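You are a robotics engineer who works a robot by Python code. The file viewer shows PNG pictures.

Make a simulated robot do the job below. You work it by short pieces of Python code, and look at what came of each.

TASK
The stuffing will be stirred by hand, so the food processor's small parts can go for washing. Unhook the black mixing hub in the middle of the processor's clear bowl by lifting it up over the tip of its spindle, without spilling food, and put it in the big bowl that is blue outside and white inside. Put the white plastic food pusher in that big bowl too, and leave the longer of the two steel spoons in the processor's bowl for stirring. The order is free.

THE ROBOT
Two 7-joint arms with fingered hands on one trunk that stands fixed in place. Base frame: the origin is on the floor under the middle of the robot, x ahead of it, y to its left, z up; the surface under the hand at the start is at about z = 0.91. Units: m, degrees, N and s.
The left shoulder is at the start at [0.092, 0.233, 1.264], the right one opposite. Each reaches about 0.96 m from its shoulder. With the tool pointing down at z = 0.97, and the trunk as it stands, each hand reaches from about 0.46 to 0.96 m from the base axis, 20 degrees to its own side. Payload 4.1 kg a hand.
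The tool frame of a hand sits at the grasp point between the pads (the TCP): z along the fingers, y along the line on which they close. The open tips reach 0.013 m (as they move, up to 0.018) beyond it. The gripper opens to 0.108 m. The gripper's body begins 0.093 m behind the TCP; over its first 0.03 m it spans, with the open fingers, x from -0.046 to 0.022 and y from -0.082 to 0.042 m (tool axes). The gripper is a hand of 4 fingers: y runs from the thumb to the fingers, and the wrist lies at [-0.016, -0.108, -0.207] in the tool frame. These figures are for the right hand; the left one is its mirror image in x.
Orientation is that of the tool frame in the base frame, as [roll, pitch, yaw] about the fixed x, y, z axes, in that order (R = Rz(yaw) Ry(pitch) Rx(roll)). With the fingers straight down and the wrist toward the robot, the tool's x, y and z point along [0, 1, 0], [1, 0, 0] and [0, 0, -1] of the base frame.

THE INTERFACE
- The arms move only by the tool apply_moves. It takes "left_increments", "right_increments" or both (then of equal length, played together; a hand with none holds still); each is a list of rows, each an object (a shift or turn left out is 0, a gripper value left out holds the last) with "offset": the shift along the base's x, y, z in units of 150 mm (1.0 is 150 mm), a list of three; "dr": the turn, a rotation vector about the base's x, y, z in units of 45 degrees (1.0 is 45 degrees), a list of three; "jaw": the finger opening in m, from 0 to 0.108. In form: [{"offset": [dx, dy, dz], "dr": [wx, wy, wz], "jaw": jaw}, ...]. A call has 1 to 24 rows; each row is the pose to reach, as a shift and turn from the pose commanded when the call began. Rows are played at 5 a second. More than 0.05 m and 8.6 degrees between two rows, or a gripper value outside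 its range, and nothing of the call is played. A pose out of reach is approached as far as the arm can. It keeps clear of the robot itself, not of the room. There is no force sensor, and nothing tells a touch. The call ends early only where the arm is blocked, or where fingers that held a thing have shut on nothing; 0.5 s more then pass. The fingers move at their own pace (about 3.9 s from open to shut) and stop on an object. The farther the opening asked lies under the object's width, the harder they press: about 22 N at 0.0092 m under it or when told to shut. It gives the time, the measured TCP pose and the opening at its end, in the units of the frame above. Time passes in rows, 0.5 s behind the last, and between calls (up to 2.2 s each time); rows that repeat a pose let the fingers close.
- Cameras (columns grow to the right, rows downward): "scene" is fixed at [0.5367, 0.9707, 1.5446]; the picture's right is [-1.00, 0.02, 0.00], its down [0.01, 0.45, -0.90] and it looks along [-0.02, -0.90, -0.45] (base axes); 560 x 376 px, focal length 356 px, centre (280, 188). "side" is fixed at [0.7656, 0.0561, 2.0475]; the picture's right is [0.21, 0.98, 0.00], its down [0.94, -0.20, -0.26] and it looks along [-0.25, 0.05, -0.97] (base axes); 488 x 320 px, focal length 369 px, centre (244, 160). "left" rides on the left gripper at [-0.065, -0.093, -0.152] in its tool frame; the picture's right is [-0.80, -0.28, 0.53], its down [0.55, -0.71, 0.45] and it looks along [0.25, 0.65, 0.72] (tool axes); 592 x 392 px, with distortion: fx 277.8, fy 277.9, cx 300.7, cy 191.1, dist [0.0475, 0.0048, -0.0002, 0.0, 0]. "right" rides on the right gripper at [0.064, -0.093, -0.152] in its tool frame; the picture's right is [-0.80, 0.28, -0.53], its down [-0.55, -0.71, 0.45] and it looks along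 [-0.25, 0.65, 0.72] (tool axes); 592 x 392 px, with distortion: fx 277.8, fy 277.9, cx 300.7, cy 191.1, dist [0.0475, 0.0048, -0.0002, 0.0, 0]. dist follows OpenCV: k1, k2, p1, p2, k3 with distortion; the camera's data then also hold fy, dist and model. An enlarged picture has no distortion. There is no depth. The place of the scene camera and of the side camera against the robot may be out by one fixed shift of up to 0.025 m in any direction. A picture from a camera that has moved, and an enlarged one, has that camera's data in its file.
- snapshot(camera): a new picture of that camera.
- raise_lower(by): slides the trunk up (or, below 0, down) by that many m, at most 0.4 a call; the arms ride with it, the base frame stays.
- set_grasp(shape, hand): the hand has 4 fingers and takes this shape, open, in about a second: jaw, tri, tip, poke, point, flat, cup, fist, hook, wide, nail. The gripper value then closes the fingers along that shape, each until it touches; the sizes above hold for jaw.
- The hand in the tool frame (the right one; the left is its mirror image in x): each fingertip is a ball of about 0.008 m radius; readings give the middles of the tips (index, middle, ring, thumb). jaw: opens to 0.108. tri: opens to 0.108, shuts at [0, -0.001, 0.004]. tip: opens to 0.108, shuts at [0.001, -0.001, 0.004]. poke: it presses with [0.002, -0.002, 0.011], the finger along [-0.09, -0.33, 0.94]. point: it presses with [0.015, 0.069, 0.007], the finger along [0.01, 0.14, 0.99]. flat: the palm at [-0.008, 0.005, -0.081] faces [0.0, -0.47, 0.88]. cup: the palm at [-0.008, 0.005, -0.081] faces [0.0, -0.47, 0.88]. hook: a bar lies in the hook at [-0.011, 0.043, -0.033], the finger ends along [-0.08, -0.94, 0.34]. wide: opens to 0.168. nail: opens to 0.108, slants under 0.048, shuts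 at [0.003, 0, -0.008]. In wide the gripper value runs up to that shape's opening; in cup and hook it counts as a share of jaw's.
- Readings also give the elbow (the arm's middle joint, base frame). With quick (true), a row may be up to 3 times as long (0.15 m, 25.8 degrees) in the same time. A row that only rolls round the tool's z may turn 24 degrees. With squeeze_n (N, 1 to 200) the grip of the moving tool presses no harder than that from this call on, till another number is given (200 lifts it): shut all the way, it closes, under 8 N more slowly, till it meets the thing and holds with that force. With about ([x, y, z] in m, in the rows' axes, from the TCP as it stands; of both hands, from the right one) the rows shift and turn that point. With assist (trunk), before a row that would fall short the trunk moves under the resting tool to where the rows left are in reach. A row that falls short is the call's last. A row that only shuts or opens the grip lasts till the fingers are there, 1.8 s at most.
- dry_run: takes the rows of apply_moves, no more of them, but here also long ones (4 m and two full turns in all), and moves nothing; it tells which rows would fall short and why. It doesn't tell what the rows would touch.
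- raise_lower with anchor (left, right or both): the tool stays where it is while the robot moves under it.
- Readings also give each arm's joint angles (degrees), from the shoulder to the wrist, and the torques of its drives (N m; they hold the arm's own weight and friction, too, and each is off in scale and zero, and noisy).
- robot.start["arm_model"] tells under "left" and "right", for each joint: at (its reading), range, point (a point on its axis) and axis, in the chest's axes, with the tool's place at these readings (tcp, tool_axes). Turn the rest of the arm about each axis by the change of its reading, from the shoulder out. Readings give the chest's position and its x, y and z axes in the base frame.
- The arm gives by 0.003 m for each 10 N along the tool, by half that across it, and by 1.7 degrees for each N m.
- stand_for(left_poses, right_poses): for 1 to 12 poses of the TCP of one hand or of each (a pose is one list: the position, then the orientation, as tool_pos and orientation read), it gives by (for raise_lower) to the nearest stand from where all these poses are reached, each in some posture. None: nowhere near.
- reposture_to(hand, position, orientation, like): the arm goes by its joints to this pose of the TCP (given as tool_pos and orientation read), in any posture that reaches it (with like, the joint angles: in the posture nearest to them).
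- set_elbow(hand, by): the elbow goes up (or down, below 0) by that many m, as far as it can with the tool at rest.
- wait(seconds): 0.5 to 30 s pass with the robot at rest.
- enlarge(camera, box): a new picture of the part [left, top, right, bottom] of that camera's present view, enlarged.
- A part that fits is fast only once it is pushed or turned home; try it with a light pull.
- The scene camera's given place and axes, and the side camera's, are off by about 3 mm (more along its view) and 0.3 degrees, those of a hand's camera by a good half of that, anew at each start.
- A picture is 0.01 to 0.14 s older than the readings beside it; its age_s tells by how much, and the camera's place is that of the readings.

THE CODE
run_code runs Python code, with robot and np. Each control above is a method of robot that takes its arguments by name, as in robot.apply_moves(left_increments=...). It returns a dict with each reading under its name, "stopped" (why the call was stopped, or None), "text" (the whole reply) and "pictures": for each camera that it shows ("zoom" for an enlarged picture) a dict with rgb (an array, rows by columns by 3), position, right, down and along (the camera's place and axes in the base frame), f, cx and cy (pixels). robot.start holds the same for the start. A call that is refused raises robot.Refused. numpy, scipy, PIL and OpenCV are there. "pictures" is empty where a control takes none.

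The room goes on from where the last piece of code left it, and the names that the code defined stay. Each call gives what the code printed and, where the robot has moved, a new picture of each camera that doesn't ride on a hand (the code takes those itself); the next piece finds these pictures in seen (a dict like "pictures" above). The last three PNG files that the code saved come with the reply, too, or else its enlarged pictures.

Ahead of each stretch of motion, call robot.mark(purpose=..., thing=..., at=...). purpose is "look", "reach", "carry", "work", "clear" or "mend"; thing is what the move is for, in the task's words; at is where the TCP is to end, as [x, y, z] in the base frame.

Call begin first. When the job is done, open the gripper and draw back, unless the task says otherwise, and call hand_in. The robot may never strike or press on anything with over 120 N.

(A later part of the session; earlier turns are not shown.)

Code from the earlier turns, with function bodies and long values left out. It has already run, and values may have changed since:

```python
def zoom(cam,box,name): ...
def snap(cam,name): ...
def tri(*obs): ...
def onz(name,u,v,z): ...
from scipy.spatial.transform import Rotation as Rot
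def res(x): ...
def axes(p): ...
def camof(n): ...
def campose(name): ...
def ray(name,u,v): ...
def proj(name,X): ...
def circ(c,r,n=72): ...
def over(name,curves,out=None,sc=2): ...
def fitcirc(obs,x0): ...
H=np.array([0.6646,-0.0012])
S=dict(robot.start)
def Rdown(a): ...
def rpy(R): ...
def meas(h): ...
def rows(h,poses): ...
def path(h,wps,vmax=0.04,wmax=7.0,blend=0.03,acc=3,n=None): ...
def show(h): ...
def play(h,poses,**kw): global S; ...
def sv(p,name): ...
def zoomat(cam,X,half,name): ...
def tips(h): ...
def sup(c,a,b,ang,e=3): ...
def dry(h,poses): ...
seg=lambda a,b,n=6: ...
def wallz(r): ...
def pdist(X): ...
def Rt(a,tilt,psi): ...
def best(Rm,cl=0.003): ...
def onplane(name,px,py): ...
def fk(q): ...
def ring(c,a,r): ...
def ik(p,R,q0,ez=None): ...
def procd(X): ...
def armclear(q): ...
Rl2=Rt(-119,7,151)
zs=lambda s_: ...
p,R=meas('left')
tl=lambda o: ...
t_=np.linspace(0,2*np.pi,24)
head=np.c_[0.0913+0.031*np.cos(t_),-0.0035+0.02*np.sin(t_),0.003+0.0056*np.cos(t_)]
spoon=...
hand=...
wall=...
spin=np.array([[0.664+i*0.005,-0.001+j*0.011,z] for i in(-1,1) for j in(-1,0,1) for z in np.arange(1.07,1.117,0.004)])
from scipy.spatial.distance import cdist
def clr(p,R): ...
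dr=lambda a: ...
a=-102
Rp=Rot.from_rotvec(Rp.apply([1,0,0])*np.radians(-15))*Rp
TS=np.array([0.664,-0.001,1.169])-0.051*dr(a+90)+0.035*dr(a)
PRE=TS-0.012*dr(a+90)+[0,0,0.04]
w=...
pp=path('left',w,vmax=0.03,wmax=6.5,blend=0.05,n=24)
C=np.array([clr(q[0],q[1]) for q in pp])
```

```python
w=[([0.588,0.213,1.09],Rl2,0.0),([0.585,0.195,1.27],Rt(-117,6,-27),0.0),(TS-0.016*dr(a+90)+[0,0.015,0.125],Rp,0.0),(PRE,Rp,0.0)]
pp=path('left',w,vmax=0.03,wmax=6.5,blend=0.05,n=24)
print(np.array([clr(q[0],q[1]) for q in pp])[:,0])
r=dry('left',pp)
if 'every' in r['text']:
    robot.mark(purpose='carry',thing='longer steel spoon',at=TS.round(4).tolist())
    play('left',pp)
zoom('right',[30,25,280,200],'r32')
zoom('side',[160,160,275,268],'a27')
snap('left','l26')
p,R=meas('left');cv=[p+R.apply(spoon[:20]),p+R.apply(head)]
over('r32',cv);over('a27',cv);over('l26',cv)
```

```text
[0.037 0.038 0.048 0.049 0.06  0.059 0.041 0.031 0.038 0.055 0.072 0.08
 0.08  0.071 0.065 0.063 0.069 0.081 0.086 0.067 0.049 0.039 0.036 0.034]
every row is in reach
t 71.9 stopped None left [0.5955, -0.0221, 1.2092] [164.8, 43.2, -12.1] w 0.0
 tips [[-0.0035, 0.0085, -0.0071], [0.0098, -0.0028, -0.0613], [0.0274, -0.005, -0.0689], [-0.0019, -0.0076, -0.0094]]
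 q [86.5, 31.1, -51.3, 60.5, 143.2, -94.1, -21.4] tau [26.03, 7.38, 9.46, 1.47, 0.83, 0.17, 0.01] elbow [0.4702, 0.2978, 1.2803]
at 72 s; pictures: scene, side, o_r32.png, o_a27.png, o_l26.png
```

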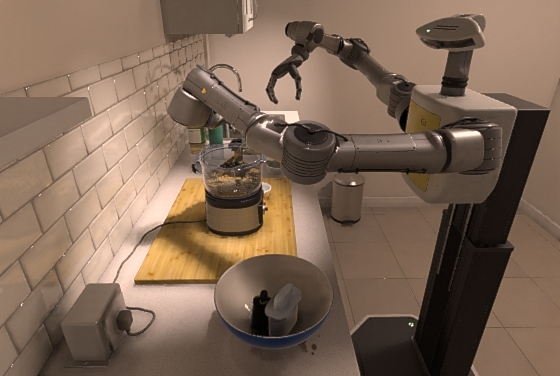

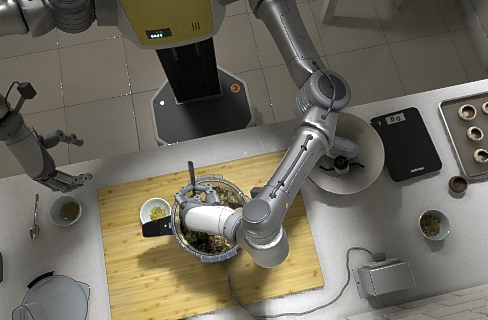

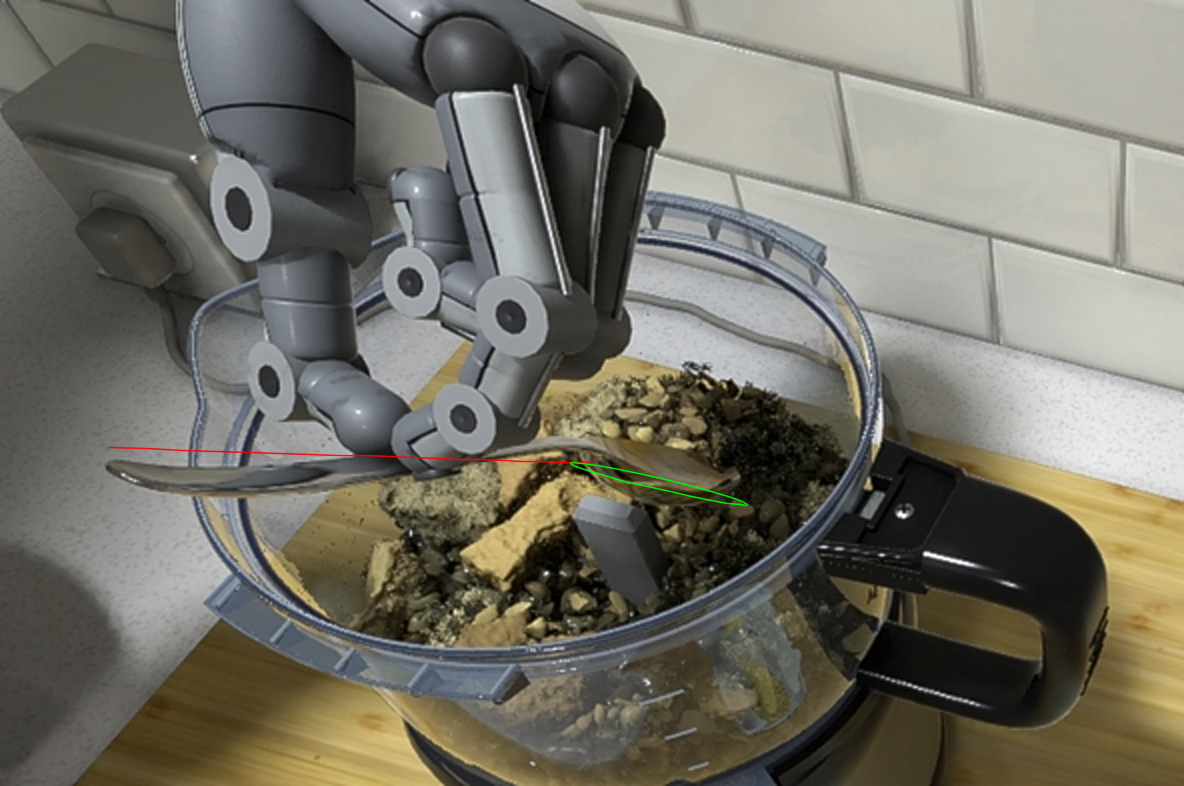

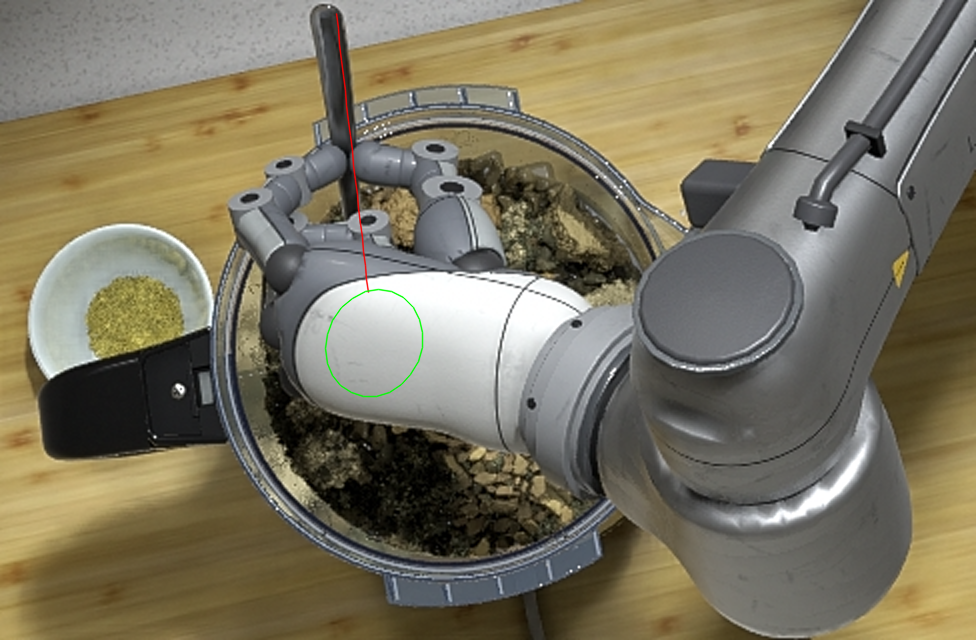

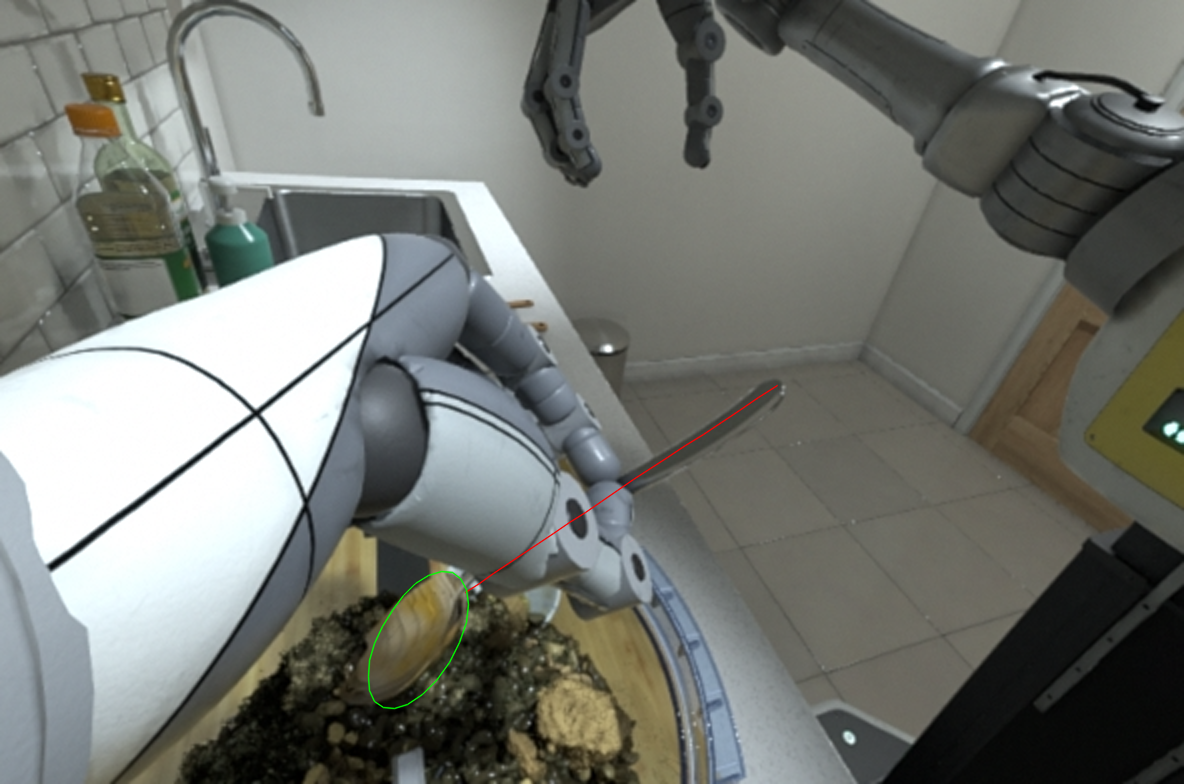

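```python
TS2=TS+[0,0.001,-0.003]
robot.mark(purpose='carry',thing='longer steel spoon',at=TS2.round(4).tolist())
r=play('left',path('left',[(TS2,Rp,0.0)],vmax=0.011,acc=(1,2)))
zoom('right',[30,45,280,210],'r33')
if not r['stopped']:
    robot.mark(purpose='clear',thing='longer steel spoon',at=TS2.round(4).tolist())
    play('left',[(TS2,Rp,0.022)])
zoom('right',[30,45,280,210],'r34')
zoom('side',[160,160,275,268],'a28')
```

```text
t 73.6 stopped None left [0.6066, -0.0228, 1.1674] [164.8, 43.2, -12.1] w 0.0002
 tips [[-0.0035, 0.0085, -0.0071], [0.0098, -0.0028, -0.0613], [0.0274, -0.005, -0.0689], [-0.0019, -0.0076, -0.0094]]
 q [84.4, 28.7, -53.1, 56.8, 141.3, -94.5, -26.1] tau [26.37, 6.68, 8.96, 2.37, 0.71, 0.24, 0.0] elbow [0.474, 0.2865, 1.2619]
t 75.3 stopped None left [0.6067, -0.0228, 1.1675] [164.8, 43.2, -12.1] w 0.0223
 tips [[-0.0025, 0.019, -0.0079], [0.0087, -0.0039, -0.0518], [0.0263, -0.0078, -0.0602], [0.0001, -0.0191, -0.0085]]
 q [84.4, 28.7, -53.1, 56.8, 141.3, -94.5, -26.1] tau [26.22, 7.01, 8.49, 1.68, 0.74, 0.12, 0.02] elbow [0.474, 0.2865, 1.2619]
at 76 s; pictures: scene, side, r33.png, r34.png, a28.png
```

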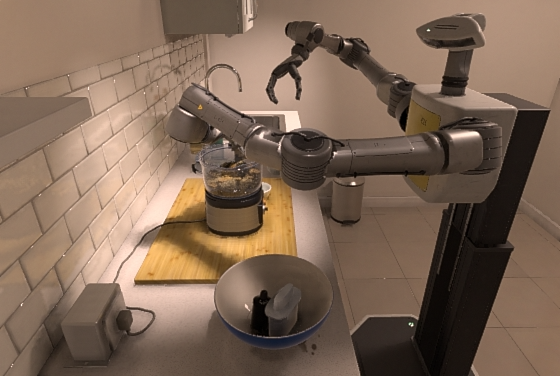

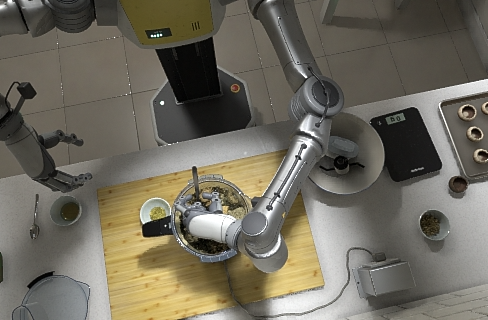

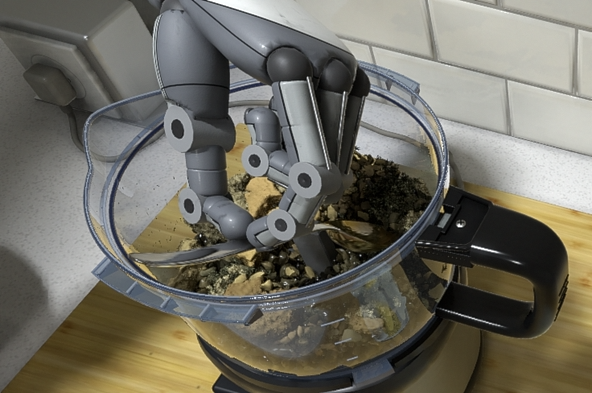

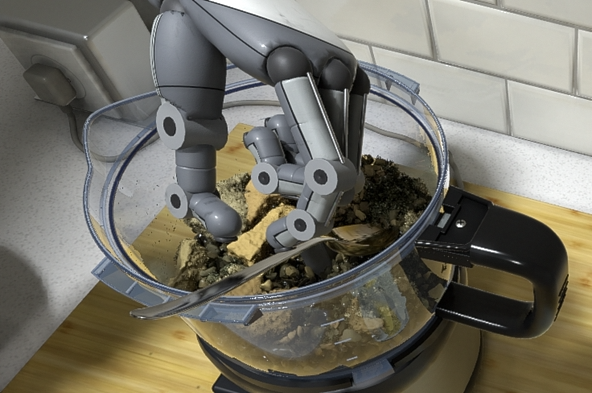

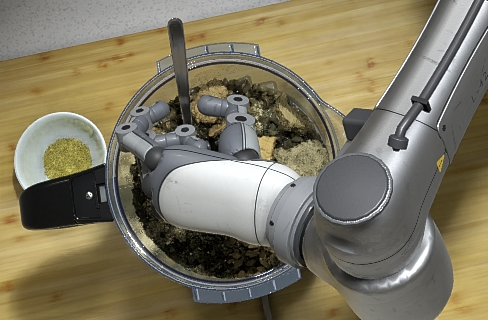

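```python
END=np.array([0.48,0.20,1.30]);Re=Rt(-80,22,-10)
pp=path('left',[(TS2+[0.015,0.01,0.10],Rp,0.035),(END,Re,0.08)],vmax=0.035,blend=0.04)
r=dry('left',pp)
if 'every' in r['text']:
    robot.mark(purpose='clear',thing='longer steel spoon',at=END.tolist())
    play('left',pp)
zoom('right',[10,45,290,265],'r35')
zoom('side',[90,130,340,320],'a29')
zoom('scene',[125,135,355,360],'b36')
```

```text
every row is in reach
t 79.9 stopped None left [0.4801, 0.2019, 1.2997] [-172.0, 20.5, 11.5] w 0.0799
 tips [[-0.0003, 0.0478, 0.0045], [0.0101, -0.0043, -0.0511], [0.0263, -0.0078, -0.0602], [0.0042, -0.047, 0.0025]]
 q [91.4, 74.1, -50.6, 105.9, 141.4, -90.1, -7.7] tau [17.02, 3.03, 9.22, -3.09, -0.26, 0.36, 0.01] elbow [0.3221, 0.5225, 1.3815]
at 80 s; pictures: scene, side, r35.png, a29.png, b36.png
```

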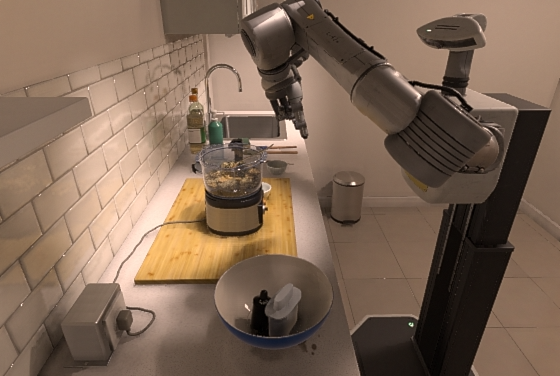

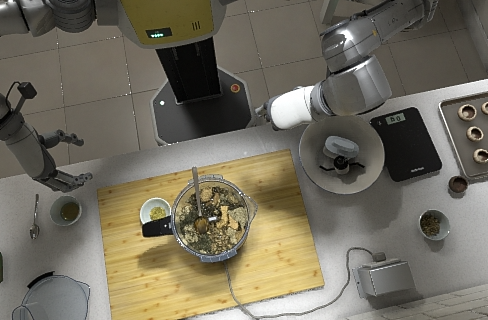

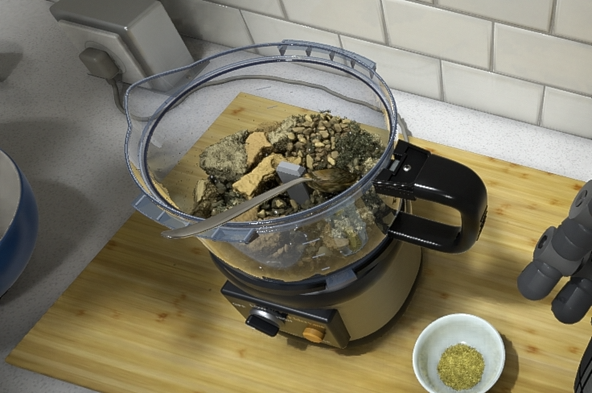

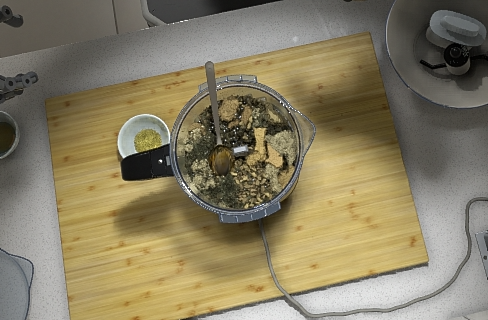

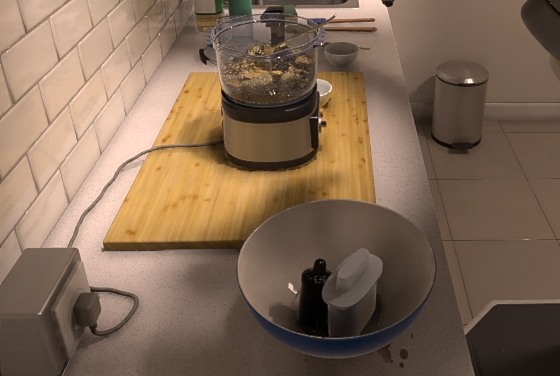

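```python
zoom('right',[30,45,280,210],'r36')
zoom('side',[160,160,275,268],'a30')
zoom('scene',[190,130,290,205],'b37')
print('end at release',tri(('r34',131,314),('a28',174,18)))
print('end now',tri(('r35',162,234),('a29',210,62)),'neck',tri(('r35',307,177),('a29',220,145)))
```

```text
end at release (array([ 0.5416, -0.016 ,  1.192 ]), [0.0004, 0.0004])
end now (array([ 0.5429, -0.0143,  1.1888]), [0.0005, 0.0005]) neck (array([ 0.6521, -0.0273,  1.1241]), [0.0009, 0.0009])
at 80 s; pictures: r36.png, a30.png, b37.png
```

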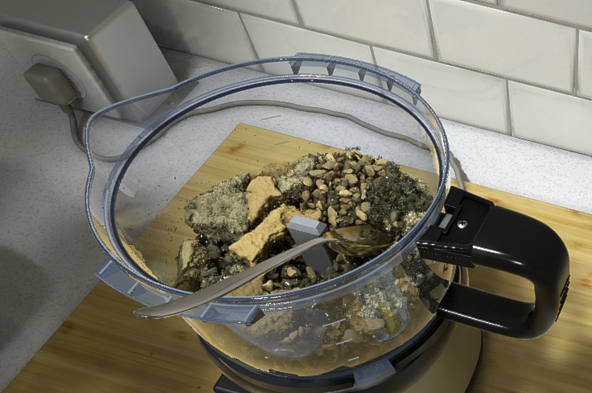

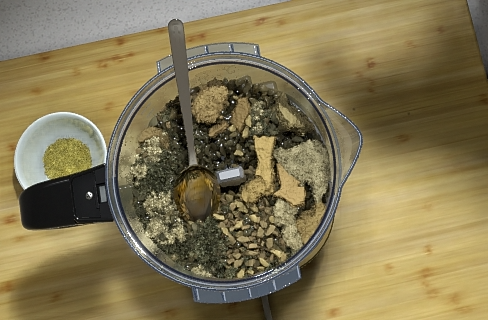

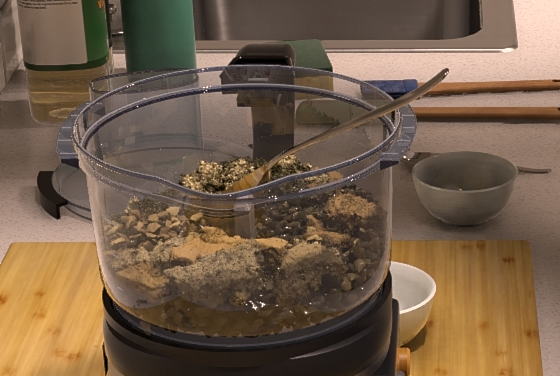

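Request:
hand_in()

```text
Handed in.
```

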